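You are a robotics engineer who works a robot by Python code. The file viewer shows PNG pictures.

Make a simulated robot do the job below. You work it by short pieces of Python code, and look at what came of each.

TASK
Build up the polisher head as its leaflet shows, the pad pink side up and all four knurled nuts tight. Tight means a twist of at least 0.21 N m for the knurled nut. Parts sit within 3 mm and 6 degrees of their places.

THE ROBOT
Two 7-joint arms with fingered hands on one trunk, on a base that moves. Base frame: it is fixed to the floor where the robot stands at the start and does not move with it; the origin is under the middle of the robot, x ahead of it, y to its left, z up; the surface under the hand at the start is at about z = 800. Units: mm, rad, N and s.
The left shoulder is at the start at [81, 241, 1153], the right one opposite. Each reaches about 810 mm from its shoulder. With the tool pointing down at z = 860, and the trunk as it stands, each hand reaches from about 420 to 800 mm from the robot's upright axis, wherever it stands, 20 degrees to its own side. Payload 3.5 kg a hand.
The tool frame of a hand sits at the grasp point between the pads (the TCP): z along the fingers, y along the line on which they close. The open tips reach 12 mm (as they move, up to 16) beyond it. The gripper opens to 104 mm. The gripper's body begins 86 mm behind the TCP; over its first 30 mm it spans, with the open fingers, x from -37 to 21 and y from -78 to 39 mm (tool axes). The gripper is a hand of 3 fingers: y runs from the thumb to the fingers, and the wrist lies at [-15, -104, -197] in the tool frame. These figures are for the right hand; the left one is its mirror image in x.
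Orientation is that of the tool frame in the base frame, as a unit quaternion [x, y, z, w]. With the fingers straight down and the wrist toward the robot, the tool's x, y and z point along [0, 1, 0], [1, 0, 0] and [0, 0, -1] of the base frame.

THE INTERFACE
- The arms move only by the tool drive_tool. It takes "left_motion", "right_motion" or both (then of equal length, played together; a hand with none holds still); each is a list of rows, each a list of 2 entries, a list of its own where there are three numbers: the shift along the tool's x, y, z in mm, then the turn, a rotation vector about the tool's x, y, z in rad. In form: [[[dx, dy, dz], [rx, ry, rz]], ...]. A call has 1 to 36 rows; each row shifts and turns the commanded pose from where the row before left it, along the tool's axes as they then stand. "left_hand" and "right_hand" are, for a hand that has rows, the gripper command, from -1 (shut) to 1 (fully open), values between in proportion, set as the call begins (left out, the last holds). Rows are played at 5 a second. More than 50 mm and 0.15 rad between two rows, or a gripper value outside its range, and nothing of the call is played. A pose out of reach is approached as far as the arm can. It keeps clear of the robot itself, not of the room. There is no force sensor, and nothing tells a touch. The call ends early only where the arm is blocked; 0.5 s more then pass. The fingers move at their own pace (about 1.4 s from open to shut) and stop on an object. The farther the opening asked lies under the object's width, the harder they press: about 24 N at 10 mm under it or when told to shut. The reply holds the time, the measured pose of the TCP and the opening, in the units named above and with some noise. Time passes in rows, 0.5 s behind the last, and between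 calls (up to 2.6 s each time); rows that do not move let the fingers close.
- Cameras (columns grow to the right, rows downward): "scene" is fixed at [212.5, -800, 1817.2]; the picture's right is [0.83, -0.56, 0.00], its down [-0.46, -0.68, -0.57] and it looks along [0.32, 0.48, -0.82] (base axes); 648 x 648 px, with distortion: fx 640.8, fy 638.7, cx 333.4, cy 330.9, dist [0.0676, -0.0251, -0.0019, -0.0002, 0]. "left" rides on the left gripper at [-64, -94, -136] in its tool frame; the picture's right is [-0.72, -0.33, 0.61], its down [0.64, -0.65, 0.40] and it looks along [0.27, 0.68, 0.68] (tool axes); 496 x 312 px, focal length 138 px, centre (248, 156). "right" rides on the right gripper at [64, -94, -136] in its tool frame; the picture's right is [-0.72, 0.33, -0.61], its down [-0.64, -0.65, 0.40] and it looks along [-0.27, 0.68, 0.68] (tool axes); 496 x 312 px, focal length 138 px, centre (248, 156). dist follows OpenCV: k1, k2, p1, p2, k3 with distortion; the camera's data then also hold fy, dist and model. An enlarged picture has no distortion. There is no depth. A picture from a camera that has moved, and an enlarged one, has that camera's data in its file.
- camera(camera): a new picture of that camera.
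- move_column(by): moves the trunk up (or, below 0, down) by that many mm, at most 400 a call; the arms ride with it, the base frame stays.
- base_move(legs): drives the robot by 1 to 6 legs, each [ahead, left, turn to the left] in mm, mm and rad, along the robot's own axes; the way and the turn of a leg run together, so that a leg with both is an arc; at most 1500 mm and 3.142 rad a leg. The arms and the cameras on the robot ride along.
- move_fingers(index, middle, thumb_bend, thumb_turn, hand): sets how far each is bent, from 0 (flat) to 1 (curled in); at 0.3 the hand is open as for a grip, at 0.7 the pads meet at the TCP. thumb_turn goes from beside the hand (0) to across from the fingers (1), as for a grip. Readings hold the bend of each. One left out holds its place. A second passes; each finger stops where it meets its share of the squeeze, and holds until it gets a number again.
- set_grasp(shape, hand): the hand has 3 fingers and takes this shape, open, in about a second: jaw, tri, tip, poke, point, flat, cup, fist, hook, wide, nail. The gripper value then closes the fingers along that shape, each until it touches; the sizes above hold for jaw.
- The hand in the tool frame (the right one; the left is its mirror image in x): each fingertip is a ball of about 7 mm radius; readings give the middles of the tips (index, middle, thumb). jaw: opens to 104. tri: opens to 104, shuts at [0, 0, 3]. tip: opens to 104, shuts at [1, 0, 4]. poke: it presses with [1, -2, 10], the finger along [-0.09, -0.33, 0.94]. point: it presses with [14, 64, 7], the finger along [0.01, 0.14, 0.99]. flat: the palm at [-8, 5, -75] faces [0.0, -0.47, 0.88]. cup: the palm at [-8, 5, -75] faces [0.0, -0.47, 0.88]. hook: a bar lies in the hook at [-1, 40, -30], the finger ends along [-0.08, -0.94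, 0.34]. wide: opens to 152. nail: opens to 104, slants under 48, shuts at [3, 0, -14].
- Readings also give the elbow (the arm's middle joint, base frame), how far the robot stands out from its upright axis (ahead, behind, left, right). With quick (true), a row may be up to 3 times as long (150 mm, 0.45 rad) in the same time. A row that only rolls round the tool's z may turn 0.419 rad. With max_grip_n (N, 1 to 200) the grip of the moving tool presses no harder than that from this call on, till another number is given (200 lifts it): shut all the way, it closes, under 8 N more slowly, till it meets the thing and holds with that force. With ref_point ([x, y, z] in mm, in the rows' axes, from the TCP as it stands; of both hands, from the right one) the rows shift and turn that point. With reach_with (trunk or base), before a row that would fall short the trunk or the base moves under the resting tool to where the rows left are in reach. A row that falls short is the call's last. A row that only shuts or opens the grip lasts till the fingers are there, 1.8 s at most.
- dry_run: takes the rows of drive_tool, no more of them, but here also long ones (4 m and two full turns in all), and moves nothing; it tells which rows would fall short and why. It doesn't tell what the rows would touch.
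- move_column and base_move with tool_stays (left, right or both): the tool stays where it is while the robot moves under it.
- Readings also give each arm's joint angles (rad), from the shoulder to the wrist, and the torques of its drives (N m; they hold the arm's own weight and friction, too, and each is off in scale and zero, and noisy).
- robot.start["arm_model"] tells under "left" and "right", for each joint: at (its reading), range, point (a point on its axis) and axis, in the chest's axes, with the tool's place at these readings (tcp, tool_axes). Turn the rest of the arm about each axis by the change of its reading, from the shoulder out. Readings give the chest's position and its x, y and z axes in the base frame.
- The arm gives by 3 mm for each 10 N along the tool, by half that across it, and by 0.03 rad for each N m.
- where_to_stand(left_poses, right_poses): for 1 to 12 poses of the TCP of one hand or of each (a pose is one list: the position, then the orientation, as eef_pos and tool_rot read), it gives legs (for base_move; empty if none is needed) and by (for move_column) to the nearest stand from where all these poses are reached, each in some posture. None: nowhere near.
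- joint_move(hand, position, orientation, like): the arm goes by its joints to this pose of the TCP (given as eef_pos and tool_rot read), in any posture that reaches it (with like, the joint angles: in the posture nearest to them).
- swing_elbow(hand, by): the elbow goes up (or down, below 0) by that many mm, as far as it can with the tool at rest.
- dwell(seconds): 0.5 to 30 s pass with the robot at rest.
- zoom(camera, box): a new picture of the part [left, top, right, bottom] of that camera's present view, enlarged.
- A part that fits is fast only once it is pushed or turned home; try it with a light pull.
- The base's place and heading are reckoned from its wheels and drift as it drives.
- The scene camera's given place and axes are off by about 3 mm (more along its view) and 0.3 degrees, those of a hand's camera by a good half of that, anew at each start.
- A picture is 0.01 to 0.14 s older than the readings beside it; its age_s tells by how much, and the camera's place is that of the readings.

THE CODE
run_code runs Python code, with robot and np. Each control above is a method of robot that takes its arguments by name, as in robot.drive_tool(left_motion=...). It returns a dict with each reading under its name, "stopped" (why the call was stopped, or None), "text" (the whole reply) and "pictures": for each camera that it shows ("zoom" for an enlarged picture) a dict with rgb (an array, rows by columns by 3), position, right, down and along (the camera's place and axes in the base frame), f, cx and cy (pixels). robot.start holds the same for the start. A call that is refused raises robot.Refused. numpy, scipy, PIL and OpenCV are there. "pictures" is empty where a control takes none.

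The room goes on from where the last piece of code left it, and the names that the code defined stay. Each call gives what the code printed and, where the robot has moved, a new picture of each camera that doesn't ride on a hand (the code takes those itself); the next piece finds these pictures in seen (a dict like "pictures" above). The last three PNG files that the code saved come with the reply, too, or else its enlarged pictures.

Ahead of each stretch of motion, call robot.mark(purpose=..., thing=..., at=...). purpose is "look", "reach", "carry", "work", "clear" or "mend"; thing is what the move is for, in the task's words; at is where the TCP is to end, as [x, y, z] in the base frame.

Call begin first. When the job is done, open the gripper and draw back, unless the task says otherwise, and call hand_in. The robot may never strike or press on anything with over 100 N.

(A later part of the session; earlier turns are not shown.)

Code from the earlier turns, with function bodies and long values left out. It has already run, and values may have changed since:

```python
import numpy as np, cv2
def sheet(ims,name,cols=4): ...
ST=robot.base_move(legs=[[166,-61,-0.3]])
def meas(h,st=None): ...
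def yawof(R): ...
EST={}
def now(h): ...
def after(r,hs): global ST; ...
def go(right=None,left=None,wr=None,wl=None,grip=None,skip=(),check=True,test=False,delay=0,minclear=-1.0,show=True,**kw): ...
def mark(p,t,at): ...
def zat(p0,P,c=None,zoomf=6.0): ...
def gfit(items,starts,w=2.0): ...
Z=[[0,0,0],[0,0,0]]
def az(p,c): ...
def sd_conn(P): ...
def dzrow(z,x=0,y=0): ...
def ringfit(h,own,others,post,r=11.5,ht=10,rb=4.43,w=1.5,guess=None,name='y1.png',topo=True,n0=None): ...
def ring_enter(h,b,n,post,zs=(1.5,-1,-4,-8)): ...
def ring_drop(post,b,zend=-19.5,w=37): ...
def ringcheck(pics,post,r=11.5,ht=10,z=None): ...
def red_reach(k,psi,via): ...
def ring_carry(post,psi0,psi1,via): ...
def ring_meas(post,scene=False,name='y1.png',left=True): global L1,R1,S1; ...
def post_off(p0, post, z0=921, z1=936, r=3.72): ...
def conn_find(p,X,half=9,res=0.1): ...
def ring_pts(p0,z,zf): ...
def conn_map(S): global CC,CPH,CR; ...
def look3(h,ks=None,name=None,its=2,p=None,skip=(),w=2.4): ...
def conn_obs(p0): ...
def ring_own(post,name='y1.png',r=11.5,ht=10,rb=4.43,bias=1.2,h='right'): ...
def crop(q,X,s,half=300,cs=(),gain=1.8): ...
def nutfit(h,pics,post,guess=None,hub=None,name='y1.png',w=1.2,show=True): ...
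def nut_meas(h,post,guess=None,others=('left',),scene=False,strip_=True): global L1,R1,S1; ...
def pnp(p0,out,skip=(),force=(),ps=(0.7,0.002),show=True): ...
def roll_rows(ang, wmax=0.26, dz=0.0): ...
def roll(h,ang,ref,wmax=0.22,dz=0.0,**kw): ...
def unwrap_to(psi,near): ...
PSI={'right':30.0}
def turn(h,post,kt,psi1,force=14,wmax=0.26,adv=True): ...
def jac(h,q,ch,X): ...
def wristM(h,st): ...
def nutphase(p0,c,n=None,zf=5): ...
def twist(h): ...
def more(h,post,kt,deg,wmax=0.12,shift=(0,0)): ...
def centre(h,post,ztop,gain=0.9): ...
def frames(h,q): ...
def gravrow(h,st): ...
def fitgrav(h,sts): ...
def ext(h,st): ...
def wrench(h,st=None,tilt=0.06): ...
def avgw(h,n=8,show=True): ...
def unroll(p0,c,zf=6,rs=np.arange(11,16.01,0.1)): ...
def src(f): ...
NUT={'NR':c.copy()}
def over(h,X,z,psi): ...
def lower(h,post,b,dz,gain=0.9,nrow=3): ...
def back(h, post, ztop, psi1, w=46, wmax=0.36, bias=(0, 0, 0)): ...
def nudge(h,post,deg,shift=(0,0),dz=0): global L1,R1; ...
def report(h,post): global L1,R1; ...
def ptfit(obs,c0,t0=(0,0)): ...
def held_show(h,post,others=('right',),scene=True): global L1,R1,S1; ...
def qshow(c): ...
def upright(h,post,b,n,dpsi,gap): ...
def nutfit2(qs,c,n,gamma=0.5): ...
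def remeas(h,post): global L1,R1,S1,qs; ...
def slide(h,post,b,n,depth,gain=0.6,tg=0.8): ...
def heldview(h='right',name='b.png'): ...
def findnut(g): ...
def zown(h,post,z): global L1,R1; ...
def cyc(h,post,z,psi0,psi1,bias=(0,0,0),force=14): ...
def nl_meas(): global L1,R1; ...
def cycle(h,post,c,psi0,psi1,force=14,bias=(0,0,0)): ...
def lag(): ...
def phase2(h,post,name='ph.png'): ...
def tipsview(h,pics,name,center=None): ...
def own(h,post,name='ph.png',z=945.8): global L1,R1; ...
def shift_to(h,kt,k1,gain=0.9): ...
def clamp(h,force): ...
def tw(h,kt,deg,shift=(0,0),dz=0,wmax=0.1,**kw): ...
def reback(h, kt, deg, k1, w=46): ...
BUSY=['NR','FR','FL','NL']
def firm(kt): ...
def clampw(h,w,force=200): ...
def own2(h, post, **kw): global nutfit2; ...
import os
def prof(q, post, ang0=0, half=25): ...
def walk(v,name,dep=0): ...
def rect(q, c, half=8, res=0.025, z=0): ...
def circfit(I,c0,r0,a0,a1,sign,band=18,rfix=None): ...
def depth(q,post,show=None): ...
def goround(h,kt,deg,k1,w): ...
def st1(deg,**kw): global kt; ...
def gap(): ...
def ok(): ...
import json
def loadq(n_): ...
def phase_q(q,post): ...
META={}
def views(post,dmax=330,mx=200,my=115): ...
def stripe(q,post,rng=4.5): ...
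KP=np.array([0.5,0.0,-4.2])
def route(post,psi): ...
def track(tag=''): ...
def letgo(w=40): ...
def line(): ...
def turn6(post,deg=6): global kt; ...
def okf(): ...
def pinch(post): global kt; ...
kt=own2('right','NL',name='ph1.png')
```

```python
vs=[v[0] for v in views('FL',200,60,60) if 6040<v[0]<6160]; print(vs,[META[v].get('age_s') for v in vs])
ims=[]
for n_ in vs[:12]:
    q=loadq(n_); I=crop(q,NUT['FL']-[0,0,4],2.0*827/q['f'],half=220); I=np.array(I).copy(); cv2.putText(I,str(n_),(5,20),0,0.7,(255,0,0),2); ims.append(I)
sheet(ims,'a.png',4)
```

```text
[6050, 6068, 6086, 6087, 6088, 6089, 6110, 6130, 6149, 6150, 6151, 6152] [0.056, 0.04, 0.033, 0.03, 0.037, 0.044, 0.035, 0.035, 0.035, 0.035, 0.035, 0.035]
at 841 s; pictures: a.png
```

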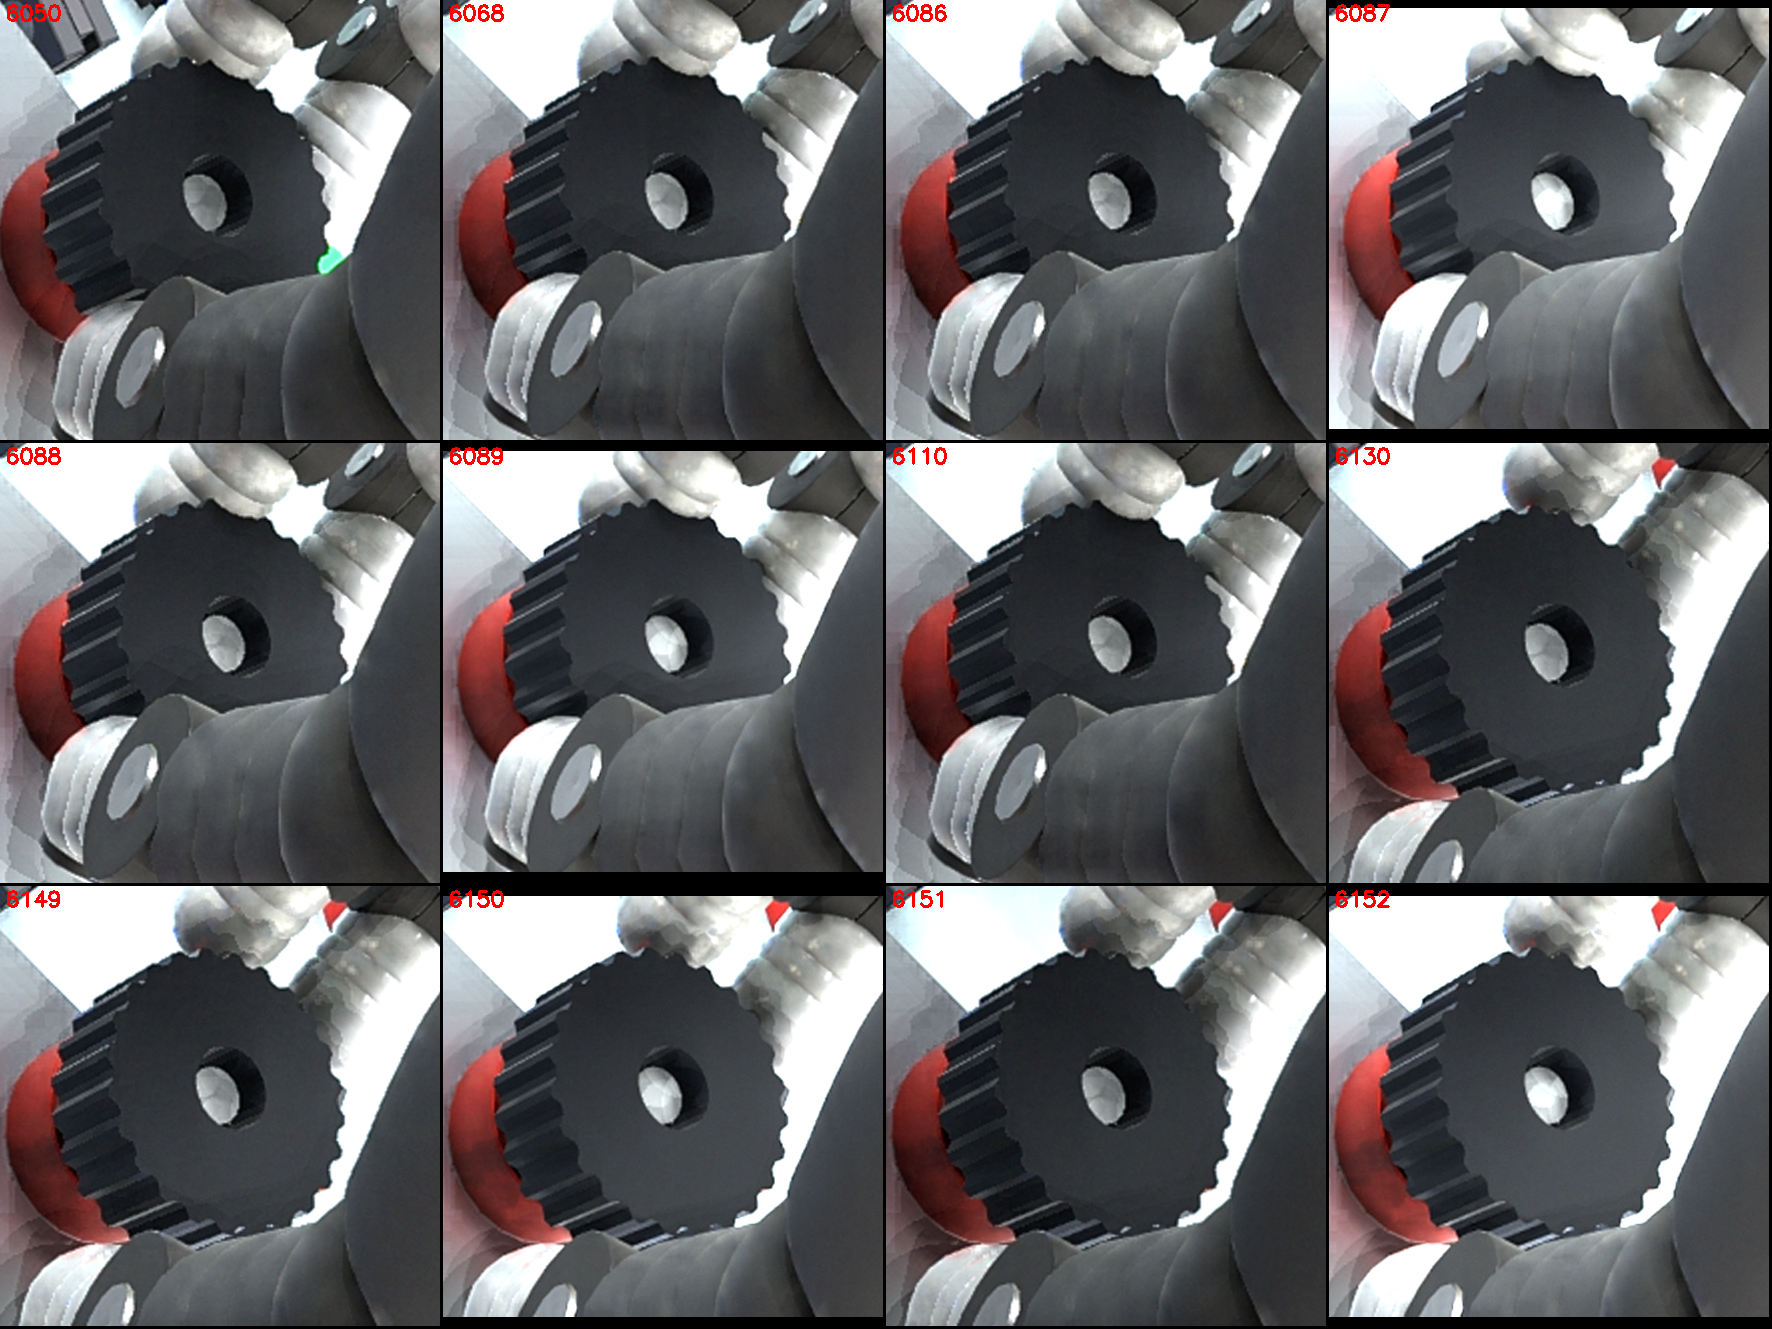

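```python
KP=np.array([0.4,0.4,-4.2])
def pinch(post):
    global kt
    d=0.9*(kt-KP); mark('work','knurled nut',now('right')[0]+now('right')[1]@d)
    if np.linalg.norm(d)>1.0: r=robot.drive_tool(right_motion=[dzrow(d[2],d[0],d[1])]); after(r,0)
    for w_ in (18,12):
        r=robot.drive_tool(right_motion=[Z],right_hand=-1+2*w_/104,max_grip_n=200); after(r,0); EST.pop('right',None); line()
        if not okf(): break
    good=okf()
    if not good: letgo(36); print('SLID: opened')
    kt=own2('right',post,name='ph0.png'); return good
reback('right',kt,18.5,KP,w=34); kt=own2('right','NL',name='ph1.png')
good=pinch('NL')
```

```text
right tcp [ 466.  -167.3  941.3] read [ 466.3 -167.3  942.1] yaw 103.2
 t 842.7 cmd 103.0 yaw 103.16 read 102.74 kt [ 1.4  0.6 -4.5] w [-0.02  0.5   0.67 -0.03] phase 6.7 (0.15) radial [23.2 11.5 26.1] thumb [ -0.2 -25.5   2.9] width 35.9
   t 843.9 gap 11.3 w 21.7 [1.6, 12.9, 2.4] [-2.4, -13.4, 0.9] F [11.42 -1.94  7.18 -0.  ] yaw 102.29
SLID: opened
right tcp [ 465.6 -167.2  941. ] read [ 465.9 -167.3  941. ] yaw 103.1
 t 845.0 cmd 103.0 yaw 103.05 read 102.52 kt [ 1.1  0.4 -4.8] w [ 0.2  -1.09 -1.22 -0.02] phase -1.7 (0.16) radial [24.7 11.3 26.5] thumb [  0.  -26.1   3.2] width 34.9
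at 845 s; pictures: scene, ph1.png, ph0.png
```

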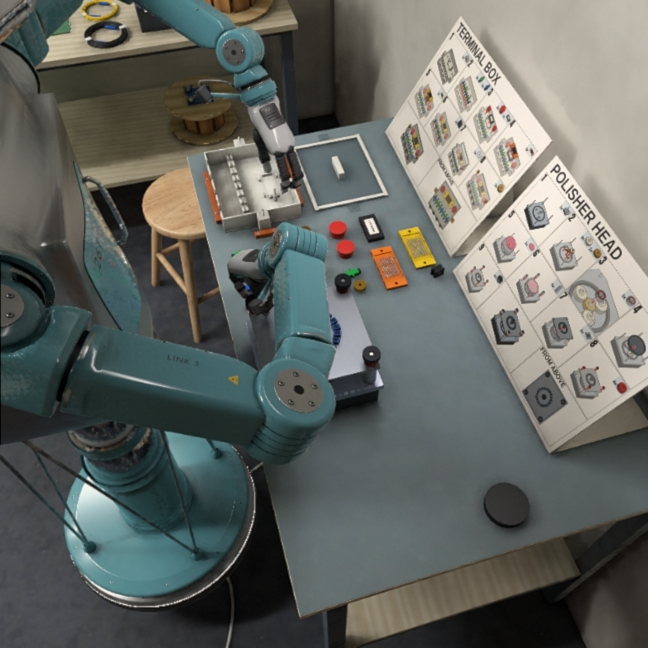

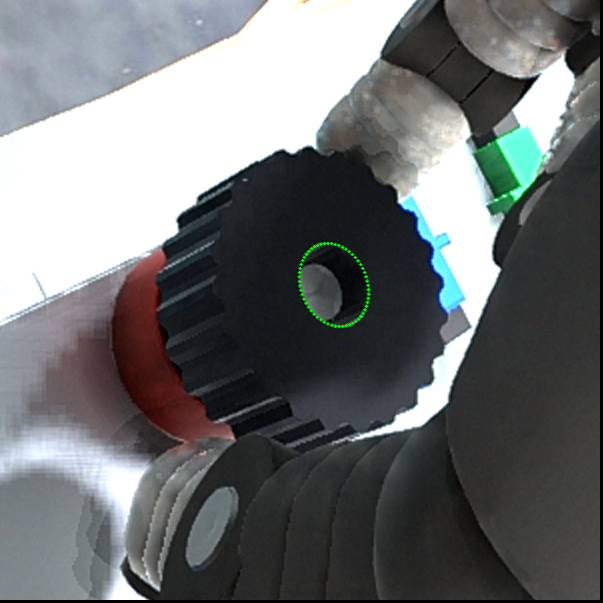

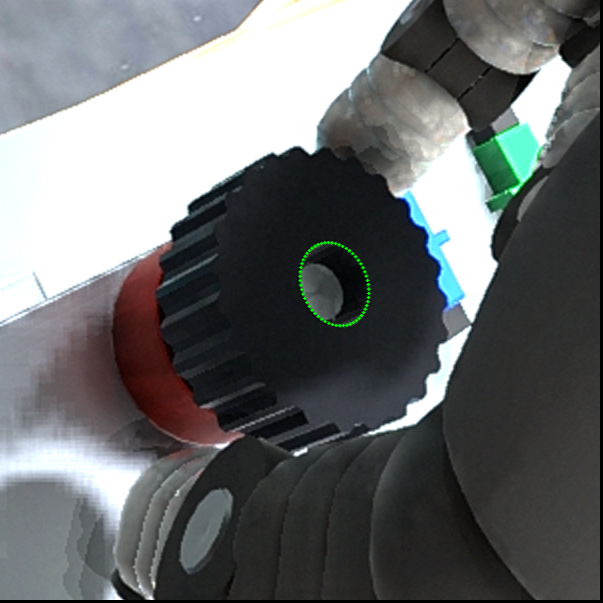

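```python
mark('mend','knurled nut',now('right')[0])
rows=roll_rows(np.radians(-60),0.2,-0.2); print(robot.dry_run(right_motion=rows)['text'][:60])
rows[0][0][0]=0.4
r=robot.drive_tool(right_motion=[Z]+rows,right_hand=-1+2*18/104,max_grip_n=200,ref_point=[float(kt[0]),float(kt[1]),0.]); after(r,0); EST.pop('right',None); PSI['right']+=60; line()
if okf():
    r=robot.drive_tool(right_motion=[Z],right_hand=-1+2*12/104); after(r,0); line()
good=okf()
if not good: letgo(36); print('SLID: opened')
kt=own2('right','NL',name='ph0.png')
if not good:
    pr=look3('right',skip=BUSY); q=zat(pr,NUT['NL']-[0,0,2],zoomf=6); print({k:float(v) for k,v in depth(q,'NL').items()})
```

```text
every row is in reach
right fingertips at the last pose, as 
   t 847.7 gap 16.8 w 19.8 [-0.3, 16.0, 3.3] [1.4, -15.8, 3.1] F [-0.32 -2.26 -0.57  0.02] yaw 162.59
SLID: opened
right tcp [ 466.6 -166.1  941.9] read [ 466.7 -165.5  942.4] yaw 163.2
 t 849.3 cmd 163.0 yaw 163.23 read 162.59 kt [ 1.7  2.3 -3.9] w [ 0.   -0.09 -0.68 -0.03] phase 3.5 (0.18) radial [23.  12.3 28. ] thumb [  0.2 -25.7   2.3] width 37.0
right tcp [ 466.6 -166.1  941.9] read [ 466.7 -165.5  942.4] yaw 163.2
{'el': 49.4, 'rh': 4.38, 'rt': 2.9, 'dx': -0.12, 'd_free': 2.84, 'd_r3': 2.93}
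at 849 s; pictures: scene, ph0.png
```

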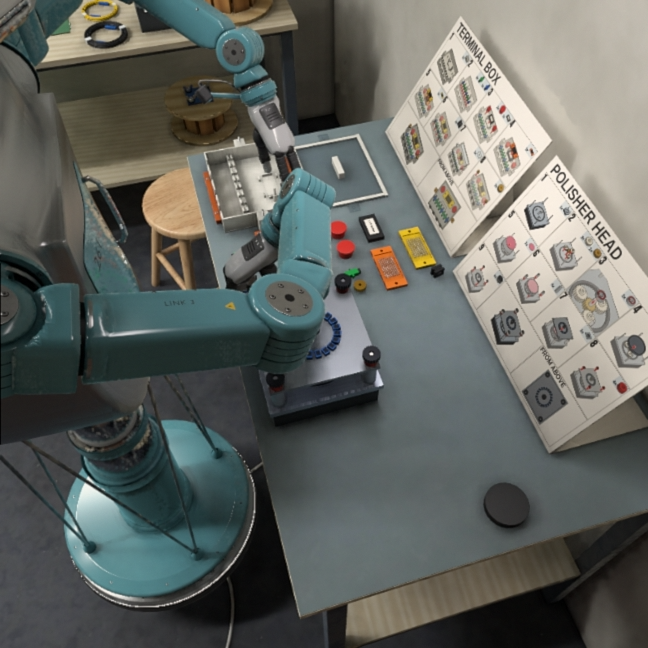

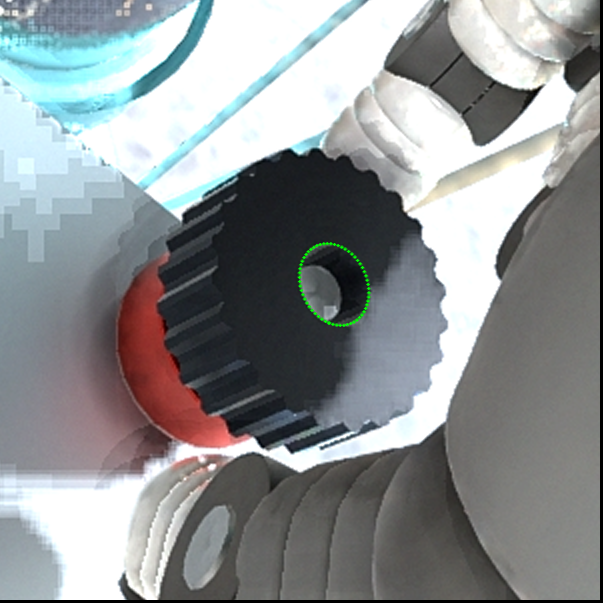

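```python
track()
good=pinch('NL')
```

```text
left tcp [638.2  36.7 984.3] read [638.6  36.6 985.7] yaw -85.6
 849.3 NL -0.9(2.5,49) NR 1.8(0.1,50) FR -4.0(1.1,44) FL 6.6(1.2,50)
   t 851.2 gap 21.1 w 25.5 [2.1, 16.9, 2.6] [0.5, -19.2, 2.1] F [ 1.87  0.91 -2.54 -0.09] yaw 162.34
   t 852.2 gap 20.9 w 23.1 [0.8, 16.6, 2.7] [-0.9, -19.3, 2.9] F [-0.2   0.08 -2.62  0.01] yaw 162.43
right tcp [ 464.7 -167.6  941.5] read [ 463.9 -167.4  941.1] yaw 163.1
 t 852.2 cmd 163.0 yaw 163.14 read 162.43 kt [-0.4  0.6 -4.4] w [-0.2   0.08 -2.62  0.01] phase -4.6 (0.17) radial [16.   8.3 19.9] thumb [ -0.9 -19.3   2.9] width 23.1
at 852 s; pictures: scene, ph0.png
```

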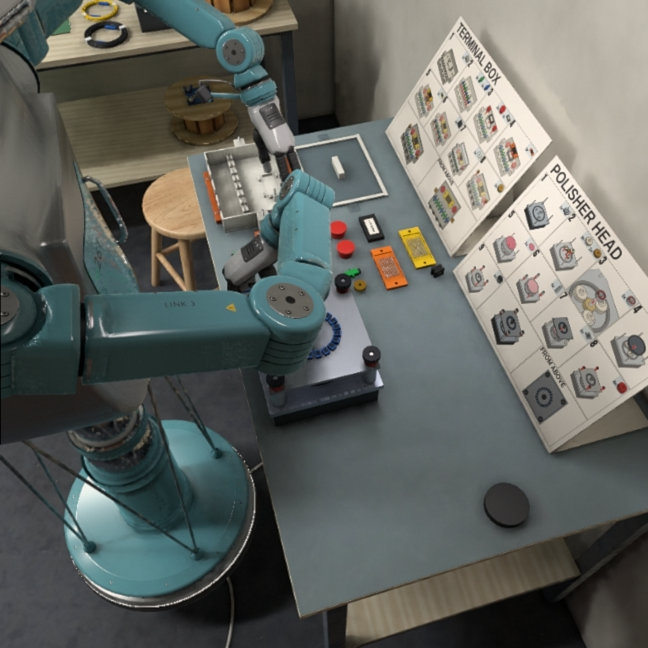

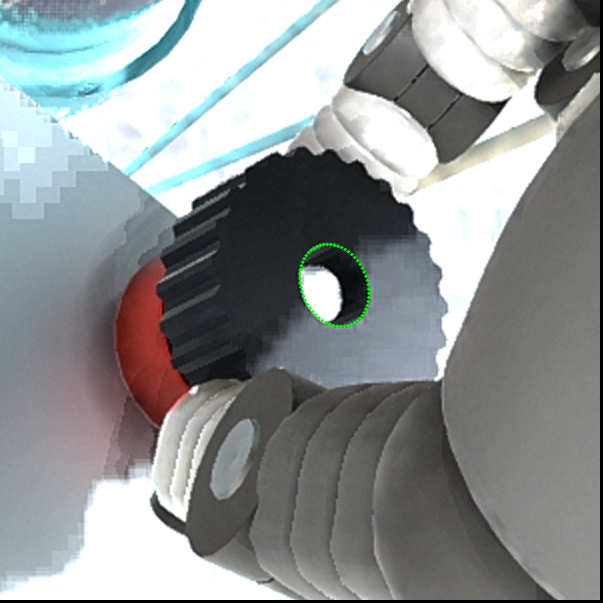

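```python
def turnby(post,deg,sh=None,wmax=0.1):
    global kt
    if sh is None: sh=float(np.clip(-0.15*wrench('right')[0][0],-0.7,0.7))
    tw('right',kt,deg,shift=(sh,0),wmax=wmax); line(); good=okf()
    if not good: letgo(36); print('SLID: opened')
    kt=own2('right',post,name='ph0.png'); return good
good=turnby('NL',45,sh=-0.8,wmax=0.14)
for i in range(3):
    if not good or wrench('right')[0][5]>0.15: break
    good=turnby('NL',10,wmax=0.08)
```

```text
t 854.1 gap 15.2 w 19.2 [-0.4, 13.8, 2.3] [3.1, -16.4, 2.0] F [ 1.46  2.23 -0.07  0.16] yaw 117.29
SLID: opened
right tcp [ 463.7 -166.7  941.8] read [ 464.7 -166.   943. ] yaw 118.0
 t 855.6 cmd 118.0 yaw 118.03 read 117.43 kt [-0.3 -0.5 -4. ] w [ 0.24 -0.42 -0.68 -0.03] phase 5.7 (0.19) radial [25.5  9.9 24.9] thumb [  1.1 -25.4   2.5] width 36.8
at 856 s; pictures: scene, ph0.png
```

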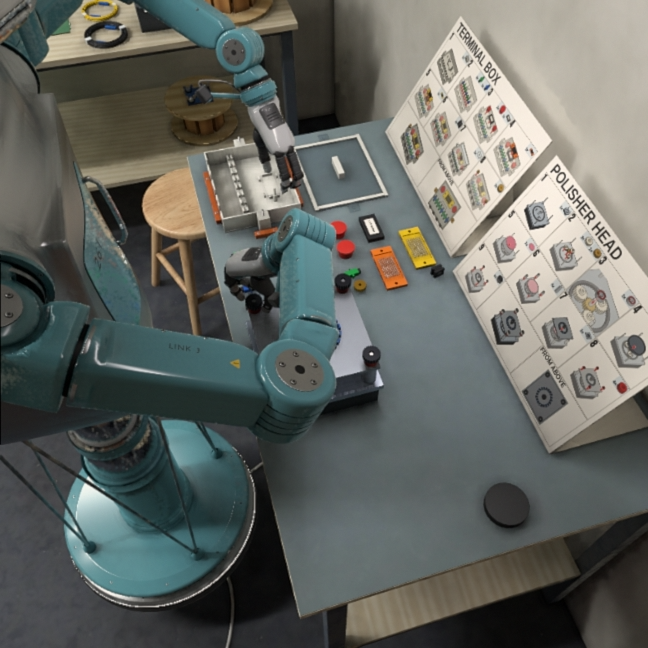

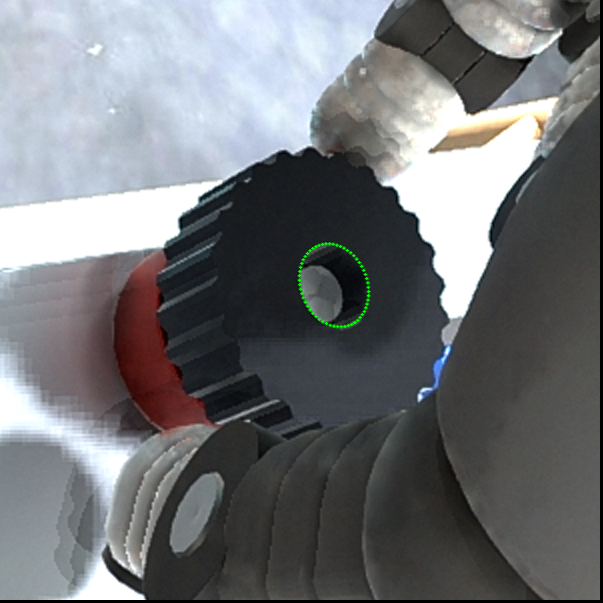

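```python
zs=sorted([f for f in os.listdir('pics') if f.endswith('_zoom.png')],key=lambda f:int(f.split('_')[0]))
for f in zs:
    n_=int(f.split('_')[0])
    if n_>=3000 and n_ not in META: META[n_]=json.load(open('pics/'+f.replace('.png','.json')))
def depth_q(q,post):
    c=NUT[post].copy(); n=np.array([0,0,1.]); g=dict(q); g.pop('_f',None); g['rgb']=np.clip(255*(q['rgb']/255.)**0.5,0,255).astype(np.uint8)
    items=[(g,4.28,0,None)]*3+[(g,14.2,0,None),(g,14.2,-11,(az(g,c),60))]
    c1,n1,e=gfit(items,[(c+[dx,dy,0],(0,0)) for dx in (-4,-2,0,2,4) for dy in (-4,-2,0,2,4)],w=1.0); cc,n,e=nutfit2([q],c1,n)
    d=cc-q['position']; X=q['position']+d*174/np.linalg.norm(d); I,el=rect(q,X); off=2.6/np.tan(np.radians(el))/0.025
    ct,rt=circfit(I,(322,320+off),120,5,175,-1); cf,rf=circfit(I,(320,320),176,55,125,+1,rfix=176); cn,rn=circfit(I,(320,320),176,245,295,-1,rfix=176)
    top=cf[1]-176; bot=cn[1]+176; s=4.38/((bot-top)/2*.025)
    return (bot-top)/2*.025,rt*.025,(ct[1]-(top+bot)/2)*.025*np.tan(np.radians(el))*s
for post,lo,hi in (('FL',4500,6140),('NL',4990,5500)):
    o=[]
    for n_,dd in views(post,185,50,50):
        if lo<n_<hi:
            try:
                rh,rt,dp=depth_q(loadq(n_),post)
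                if abs(rh-4.38)<0.15 and abs(rt-2.95)<0.2: o.append('%d:%.2f'%(n_,dp))
                else: o.append('%d:-'%n_)
            except Exception as e: o.append('%d:x'%n_)
    print(post,' '.join(o))
pr=look3('right',skip=BUSY)
for zf in (5,6): print(depth_q(zat(pr,NUT['NL']-[0,0,2],zoomf=zf),'NL'))
```

```text
FL 4501:- 4523:- 4542:3.70 4561:3.06 4590:- 4601:- 4629:2.69 4639:2.75 4657:2.63 4676:2.66 4688:2.60 4706:2.67 4721:2.61 4729:2.69 5495:2.73 5515:2.64 5530:2.65 5545:- 5563:2.67 5581:2.70 5601:2.63 5621:- 5646:- 5667:2.66 5693:2.61 5712:2.61 5729:2.59 5750:2.63 5766:2.60 5778:2.67 5795:2.62 5806:2.61 5816:2.59 5826:2.63 5835:2.61 5845:2.57 5855:2.64 5867:2.54 5879:2.58 5901:2.63 5917:2.62 5939:2.62 5958:2.59 5973:- 5989:2.63 6005:2.62 6033:2.65 6050:2.61 6068:2.61 6086:2.61 6087:2.67 6088:2.60 6089:2.69 6110:2.56 6130:2.60
NL 4996:2.97 5023:2.77 5035:2.74 5049:2.79 5096:2.69 5112:2.69 5154:2.60 5170:2.56 5188:2.55 5202:2.52 5217:2.54 5227:2.56 5237:2.56 5247:2.63 5254:2.63 5260:2.57 5271:2.59 5278:2.58 5284:2.57 5296:2.59 5298:2.56 5331:2.63 5342:2.64 5356:2.63 5369:2.63 5378:2.63 5387:2.58 5397:2.55 5404:2.56 5412:2.54 5424:2.70 5435:2.58 5443:2.57 5457:2.64 5470:2.54 5478:2.51
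right tcp [ 463.7 -166.7  941.8] read [ 464.7 -166.   943. ] yaw 118.0
(np.float64(4.418650118584526), np.float64(2.9519339473952226), np.float64(2.698597952159888))
(np.float64(4.42133379706864), np.float64(2.9669506259391216), np.float64(2.747920109499093))
at 856 s; pictures: 6950_zoom.png, 6951_zoom.png, 6952_zoom.png
```

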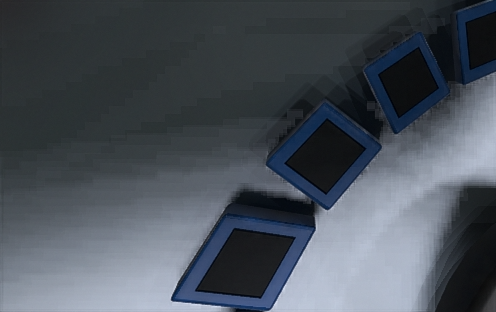

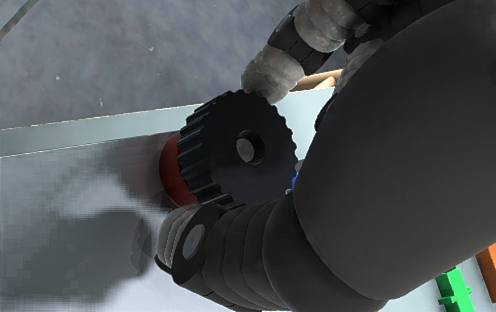

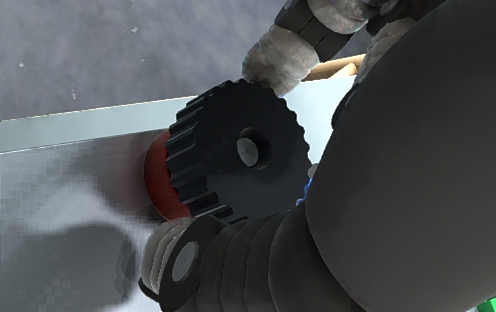

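```python
for post,lo,hi in (('FL',6140,6750),('NL',6740,99999)):
    o=[]
    for n_,dd in views(post,185,50,50):
        if lo<n_<hi:
            try:
                rh,rt,dp=depth_q(loadq(n_),post); j=META[n_]
                o.append('%d(%d):%s'%(n_,np.degrees(np.arctan2(*(NUT[post]-j['position'])[[1,0]]))+34,'%.2f'%dp if abs(rh-4.38)<0.15 and abs(rt-2.95)<0.2 else '-'))
            except Exception as e: o.append('%d:x'%n_)
    print(post,' '.join(o))
for zf in (4.5,5,5.5,6): print(np.round(depth_q(zat(pr,NUT['NL']-[0,0,2],zoomf=zf),'NL'),2))
sheet([crop(zat(look3('left',skip=BUSY),NUT['NL']-[0,0,12],zoomf=6),NUT['NL']-[0,0,12],4.0)],'a.png',2)
```

```text
FL 6149(80):2.62 6150(80):2.71 6151(80):2.62 6152(80):2.71 6175(79):2.61 6195(78):2.64 6217(78):2.62 6218(78):2.64 6246(25):2.65 6261(25):2.65 6262(25):2.67 6275(28):- 6291(29):1.53 6335(69):2.71 6357(71):2.72 6377(60):2.65 6396(50):2.62 6418(68):2.68 6441(68):2.64 6442(68):2.69 6443(68):2.70 6487(68):2.67 6508(67):2.63 6537(67):2.67 6557(67):2.66 6572(63):2.67 6588(63):2.68 6604(63):2.74 6619(58):2.64 6636(51):2.64 6652(46):2.63 6665(40):2.60 6681(34):2.59 6692(28):2.57 6704(22):2.62 6713(16):2.57 6727(17):2.66 6741(17):2.63 6742(17):2.67 6743(17):2.69 6744(17):2.67
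NL 6758(74):2.66 6774(74):2.63 6775(74):2.67 6791(73):2.70 6801(69):2.68 6811(69):2.71 6821(83):2.65 6834(83):2.69 6844(102):2.68 6854(102):2.68 6878(163):2.86 6898(163):2.83 6927(162):2.75 6940(116):2.74
[4.43 2.96 2.72]
[4.42 2.95 2.7 ]
[4.43 2.96 2.7 ]
[4.42 2.96 2.74]
left tcp [638.2  36.8 984.3] read [638.6  36.6 985.6] yaw -85.5
at 856 s; pictures: a.png
```

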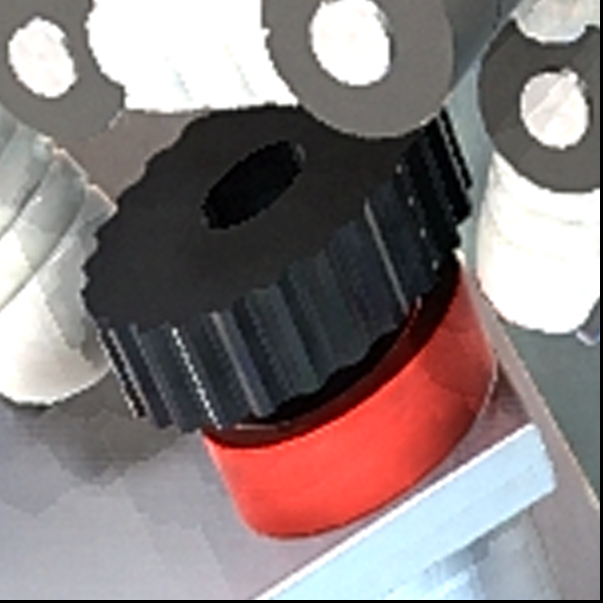

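```python
wp=route('NR',112); wp[-1]=(wp[-1][0]+[0,0,1.5],)+wp[-1][1:]
mark('reach','knurled nut',wp[-1][0])
go(right=wp,wr=42,minclear=2); PSI['right']=112; EST.clear()
kt=own2('right','NR',name='ph0.png'); print(ST['right_fingertips']); track(); m0=avgw('right',3)
pr=look3('right',skip=BUSY)
for zf in (5,6): print(np.round(depth_q(zat(pr,NUT['NR']-[0,0,2],zoomf=zf),'NR'),2))
o=[]
for n_,dd in views('NR',185,50,50):
    if n_>3150:
        try: ph,cf,cc,S=phase_q(loadq(n_),'NR'); o.append('%d:%.1f(%.2f)'%(n_,ph,cf))
        except Exception as e: pass
print(' '.join(o))
```

```text
right rows 10 clear 5.3 nNL @0
right at [ 417.2 -320.   942. ] err [-0.8  0.3 -1.1] [-0.09 -0.13 -0.21] w 41.5 stopped None
right tcp [ 418.1 -319.8  942.8] read [ 417.2 -320.   942. ] yaw 112.0
 t 858.1 cmd 112 yaw 111.99 read 111.79 kt [-0.1  0.4 -3. ] w [-0.21  0.5   0.83 -0.01] phase -4.3 (0.20) radial [28.2  8.5 29.7] thumb [  0.3 -29.3   2.9] width 41.5
[[-0.1, 28.6, 4.4], [-8.1, -2.5, -46.7], [0.3, -29.3, 2.9]]
left tcp [638.1  36.3 984.1] read [638.7  36.6 985.6] yaw -85.5
 858.1 NL 2.0(2.6,50) NR -7.4(0.7,49) FR -4.1(1.2,43) FL 7.4(1.3,50)
mean [14.33  1.7   7.28  0.49  0.67  0.05  0.12] sd [0.17 0.14 0.07 0.05 0.01 0.01 0.01]
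T each [0.0, 0.0, 0.0]
w [ 0.32 -0.22 -0.5  -0.   -0.    0.  ] e [-0.15  0.21  0.15  0.07  0.02 -0.05  0.01]
right tcp [ 418.1 -319.9  942.8] read [ 417.2 -320.   942.1] yaw 112.1
[4.42 2.94 2.63]
[4.4  2.94 2.66]
3163:1.1(0.15) 3165:1.6(0.15) 3174:1.0(0.15) 3211:-3.7(0.17) 3239:4.2(0.18) 3259:4.4(0.19) 3260:4.3(0.17) 3281:3.3(0.19) 3282:3.3(0.19) 3303:3.4(0.19) 3304:3.4(0.19)
at 860 s; pictures: scene, ph0.png
```

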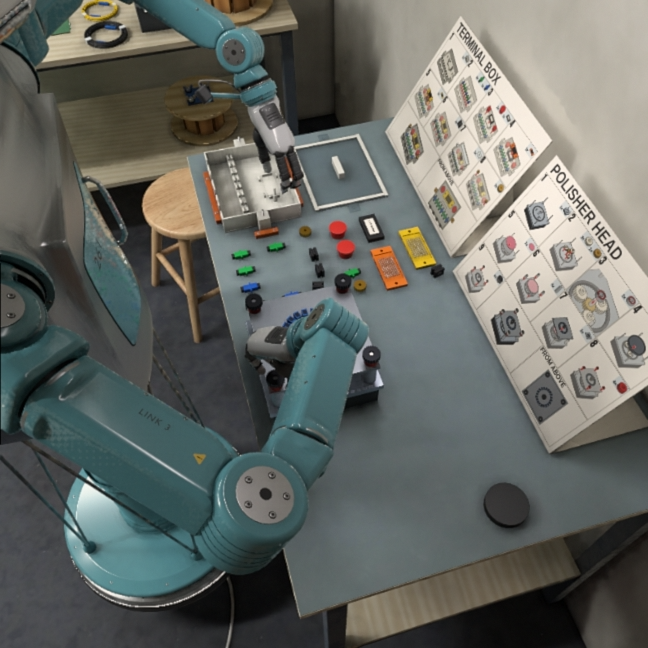

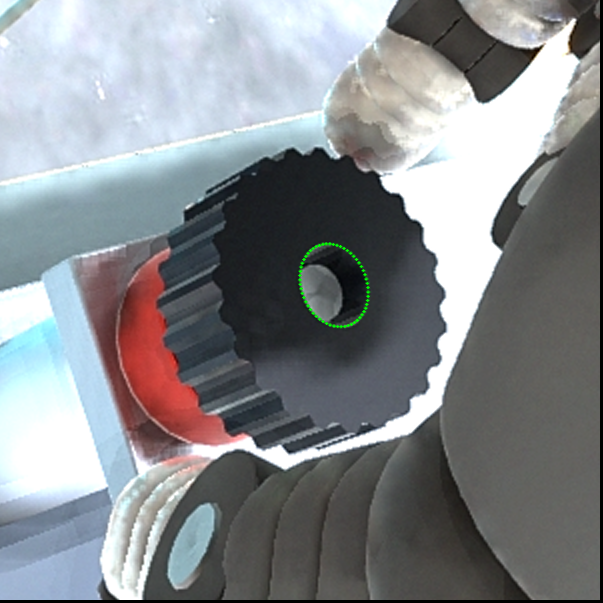

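```python
good=pinch('NR')
```

```text
t 861.3 gap 8.4 w 20.9 [2.7, 11.8, 2.0] [-7.2, -11.6, 0.8] F [ 8.86 -1.22  0.95  0.11] yaw 111.56
SLID: opened
right tcp [ 418.  -320.   942.5] read [ 417.7 -320.2  942.5] yaw 112.0
 t 862.7 cmd 112 yaw 111.99 read 111.68 kt [ 0.   0.3 -3.3] w [ 0.29  0.01 -0.24 -0.01] phase -0.4 (0.18) radial [24.5  8.7 25. ] thumb [ -1.4 -24.6   3. ] width 36.6
at 863 s; pictures: scene, ph0.png
```

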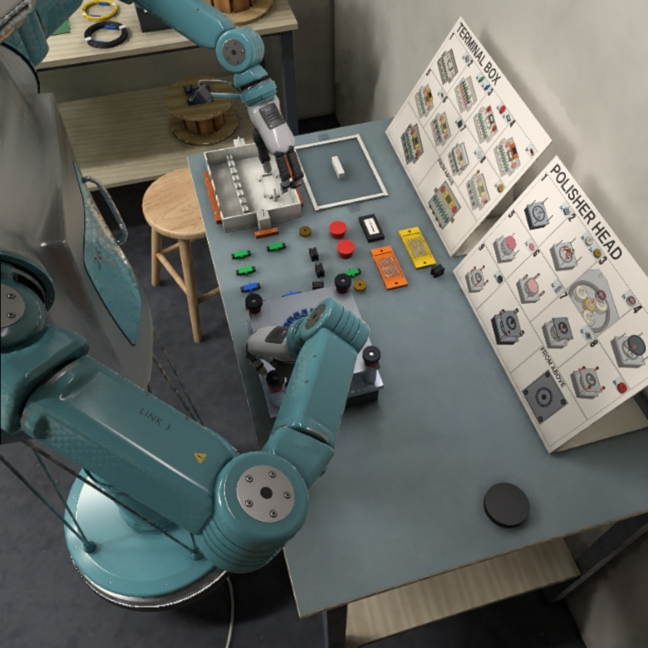

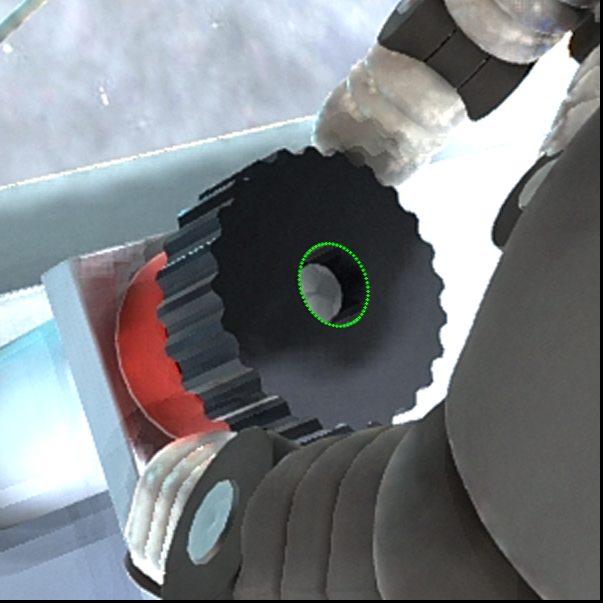

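```python
def ramp(post,forces=(3,4.5,6,7.5,9,11,13,15,17,19,21,24)):
    global kt
    d=0.9*(kt-KP); mark('work','knurled nut',now('right')[0]+now('right')[1]@d)
    if np.linalg.norm(d)>1.2: r=robot.drive_tool(right_motion=[dzrow(d[2],d[0],d[1])]); after(r,0)
    for f_ in forces:
        r=robot.drive_tool(right_motion=[Z],right_hand=-1,max_grip_n=f_); after(r,0); EST.pop('right',None); print(f_,end=''); line()
        if not okf(): break
    good=okf()
    if not good: letgo(36); print('SLID: opened')
    kt=own2('right',post,name='ph0.png'); return good
good=ramp('NR')
```

```text
3   t 864.2 gap 22.7 w 24.7 [0.1, 17.5, 2.9] [0.4, -20.2, 2.9] F [ 0.85  0.14 -0.55  0.05] yaw 111.68
4.5   t 864.8 gap 18.7 w 24.5 [0.4, 14.9, 2.9] [-0.6, -18.8, 2.5] F [ 0.56  0.72  0.39 -0.02] yaw 111.68
6   t 865.6 gap 16.1 w 21.9 [-0.1, 13.9, 2.4] [-0.1, -17.2, 1.8] F [ 0.61 -0.46 -0.4   0.01] yaw 111.68
SLID: opened
right tcp [ 418.1 -320.   942.4] read [ 417.8 -320.1  942.5] yaw 112.0
 t 867.1 cmd 112 yaw 111.99 read 111.68 kt [ 0.1  0.3 -3.4] w [ 0.18  0.21  0.11 -0.04] phase 0.5 (0.21) radial [24.6  9.7 26.2] thumb [ -0.7 -25.9   3. ] width 33.4
at 867 s; pictures: scene, ph0.png
```

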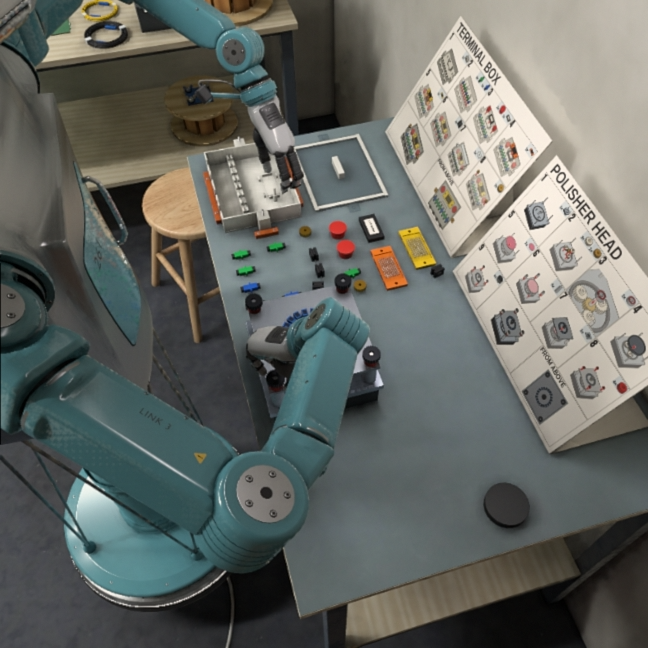

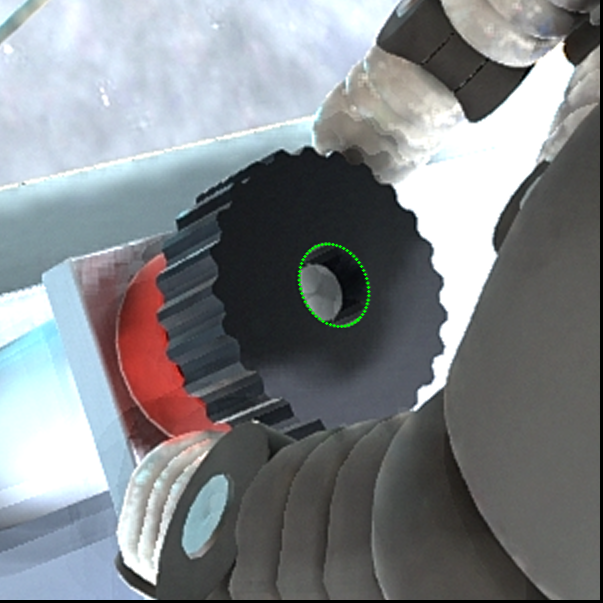

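```python
mark('mend','knurled nut',NUT['NR']+[0,0,16])
r=robot.drive_tool(right_motion=[dzrow(-6),dzrow(-8),dzrow(-6)],right_hand=-1+2*50/104,max_grip_n=200); after(r,0); EST.pop('right',None)
r=robot.set_grasp(shape='jaw',hand='right'); after(r,0); EST.pop('right',None)
kt=own2('right','NR',name='ph1.png')
KJ=np.array([-0.6,0.3,-2.2])
goround('right',kt,28,KJ,46)
kt=own2('right','NR',name='ph0.png'); print(ST['right_fingertips']); m0=avgw('right',2)
```

```text
right tcp [ 417.9 -319.4  961.2] read [ 415.7 -319.8  961.6] yaw 111.9
 t 869.3 cmd 112 yaw 111.88 read 111.68 kt [-0.4  0.1 15.4] w [ 0.11  0.28  0.15 -0.04] phase 0.6 (0.19) radial [57.9 54.  58.9] thumb [  0.  -58.8   1.9] width 91.8
None
right tcp [ 419.6 -320.2  944.3] read [ 417.8 -318.8  944.2] yaw 140.1
 t 873.9 cmd 140 yaw 140.07 read 139.44 kt [ 1.   0.7 -1.5] w [ 0.42 -0.3  -0.64  0.08] phase 0.8 (0.15) radial [28.4 31.6 31.5] thumb [  0.6 -30.8   3.3] width 45.3
[[6.4, 28.6, 4.4], [-11.0, 29.9, 3.2], [0.6, -30.8, 3.3]]
mean [15.7   1.16  7.08  0.26  0.7  -0.22  0.12] sd [0.06 0.16 0.12 0.06 0.   0.04 0.01]
T each [0.02, 0.0]
w [ 0.46 -0.04 -0.34 -0.   -0.01  0.01] e [-0.19  0.41  0.06  0.06  0.03 -0.04  0.01]
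at 875 s; pictures: scene, ph1.png, ph0.png
```

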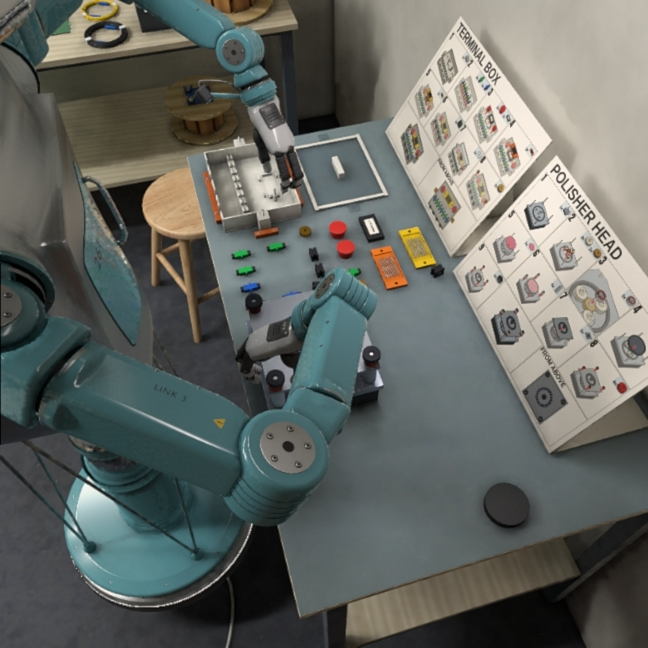

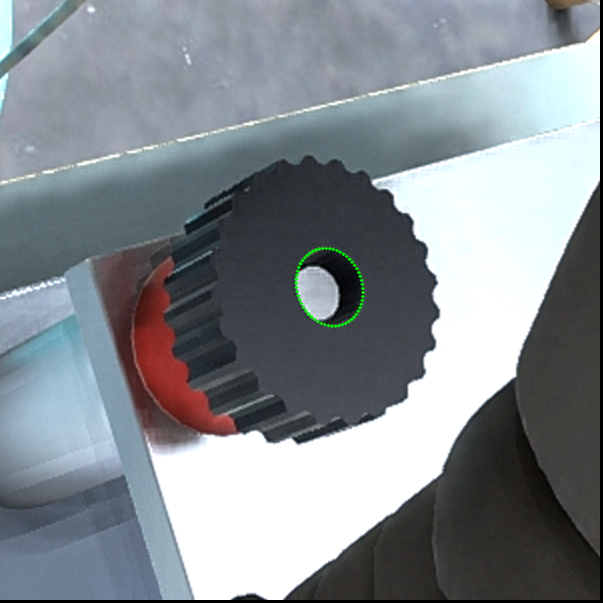

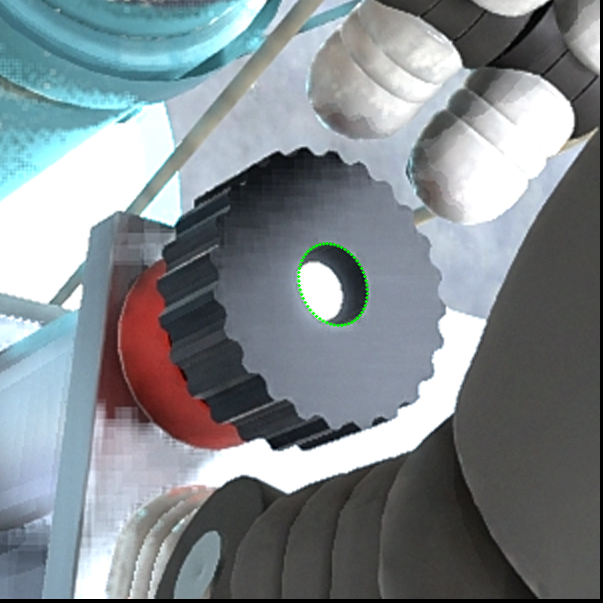

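```python
def gapj(): t=ST['right_fingertips']; return round((t[0][1]+t[1][1])/2-t[2][1]-15,1)
def okj(): return gapj()>16.5 and wrench('right')[0][2]<3.0 and ST['right_gripper_width']>15
def linej(): t=ST['right_fingertips']; print('   t',ST['clock'],'gap',gapj(),'w',ST['right_gripper_width'],t,'F',wrench('right')[0][[0,1,2,5]].round(2),'yaw %.2f'%yawof(meas('right')[1]),'z',ST['right_eef_pos'][2])
def jawgrip(post,K=np.array([-0.6,0.3,-2.4]),force=200):
    global kt
    d=0.9*(kt-K); mark('work','knurled nut',now('right')[0]+now('right')[1]@d)
    if np.linalg.norm(d)>1.0: r=robot.drive_tool(right_motion=[dzrow(d[2],d[0],d[1])]); after(r,0)
    r=robot.drive_tool(right_motion=[Z],right_hand=-1,max_grip_n=force); after(r,0); EST.pop('right',None); linej(); good=okj()
    if not good: letgo(42); print('SLID: opened')
    kt=own2('right',post,name='ph0.png'); return good
good=jawgrip('NR')
```

```text
t 877.0 gap 21.1 w 19.6 [[5.9, 15.6, 4.5], [-11.0, 13.4, 4.6], [-0.2, -21.6, 2.7]] F [ 0.34 -0.57 -0.14 -0.06] yaw 139.44 z 944.3
right tcp [ 417.7 -320.6  943.5] read [ 416.9 -318.4  944.3] yaw 140.0
 t 877.0 cmd 140 yaw 140.04 read 139.44 kt [-0.5 -0.6 -2.3] w [ 0.34 -0.57 -0.14 -0.06] phase 2.3 (0.16) radial [17.4 17.5 21. ] thumb [ -0.2 -21.6   2.7] width 19.6
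at 877 s; pictures: scene, ph0.png
```

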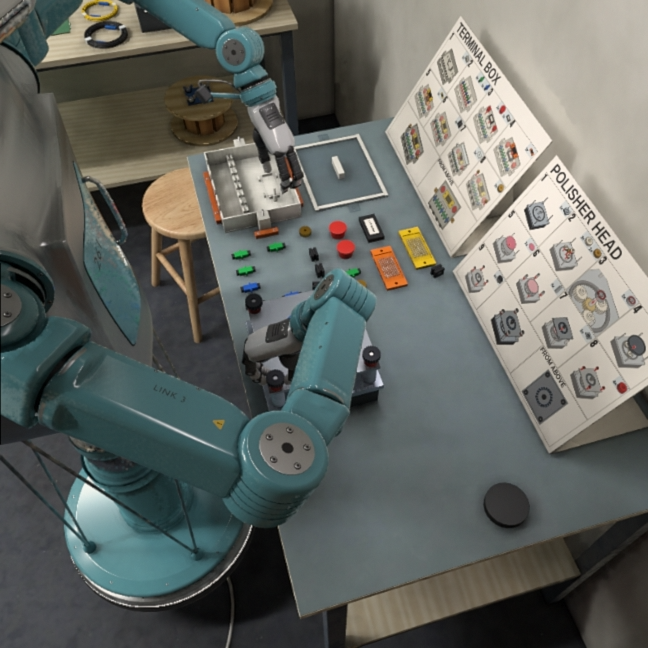

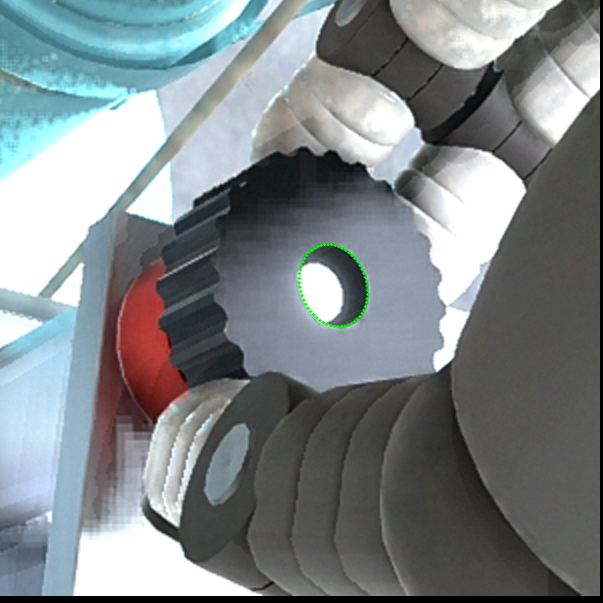

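```python
def turnj(post,deg,sh=None,wmax=0.08):
    global kt
    if sh is None: sh=float(np.clip(-0.15*wrench('right')[0][0],-0.6,0.6))
    tw('right',kt,deg,shift=(sh,0),wmax=wmax); linej(); good=okj()
    if not good: letgo(42); print('SLID: opened')
    kt=own2('right',post,name='ph0.png'); return good
for i in range(3):
    good=turnj('NR',10)
    if not good or wrench('right')[0][5]>0.24: break
```

```text
t 878.4 gap 10.1 w 11.7 [[7.2, 12.3, 4.5], [-11.4, 9.8, 1.5], [-5.7, -14.0, 1.7]] F [3.16 0.78 2.64 0.  ] yaw 129.26 z 945.6
SLID: opened
right tcp [ 417.9 -320.7  942.9] read [ 417.2 -319.8  942.8] yaw 130.0
 t 879.8 cmd 130 yaw 129.96 read 129.26 kt [-0.5 -0.1 -2.9] w [-0.21 -0.09 -0.58  0.01] phase 0.2 (0.18) radial [29.2 31.  29.2] thumb [  0.1 -29.2   3. ] width 40.8
at 880 s; pictures: scene, ph0.png
```

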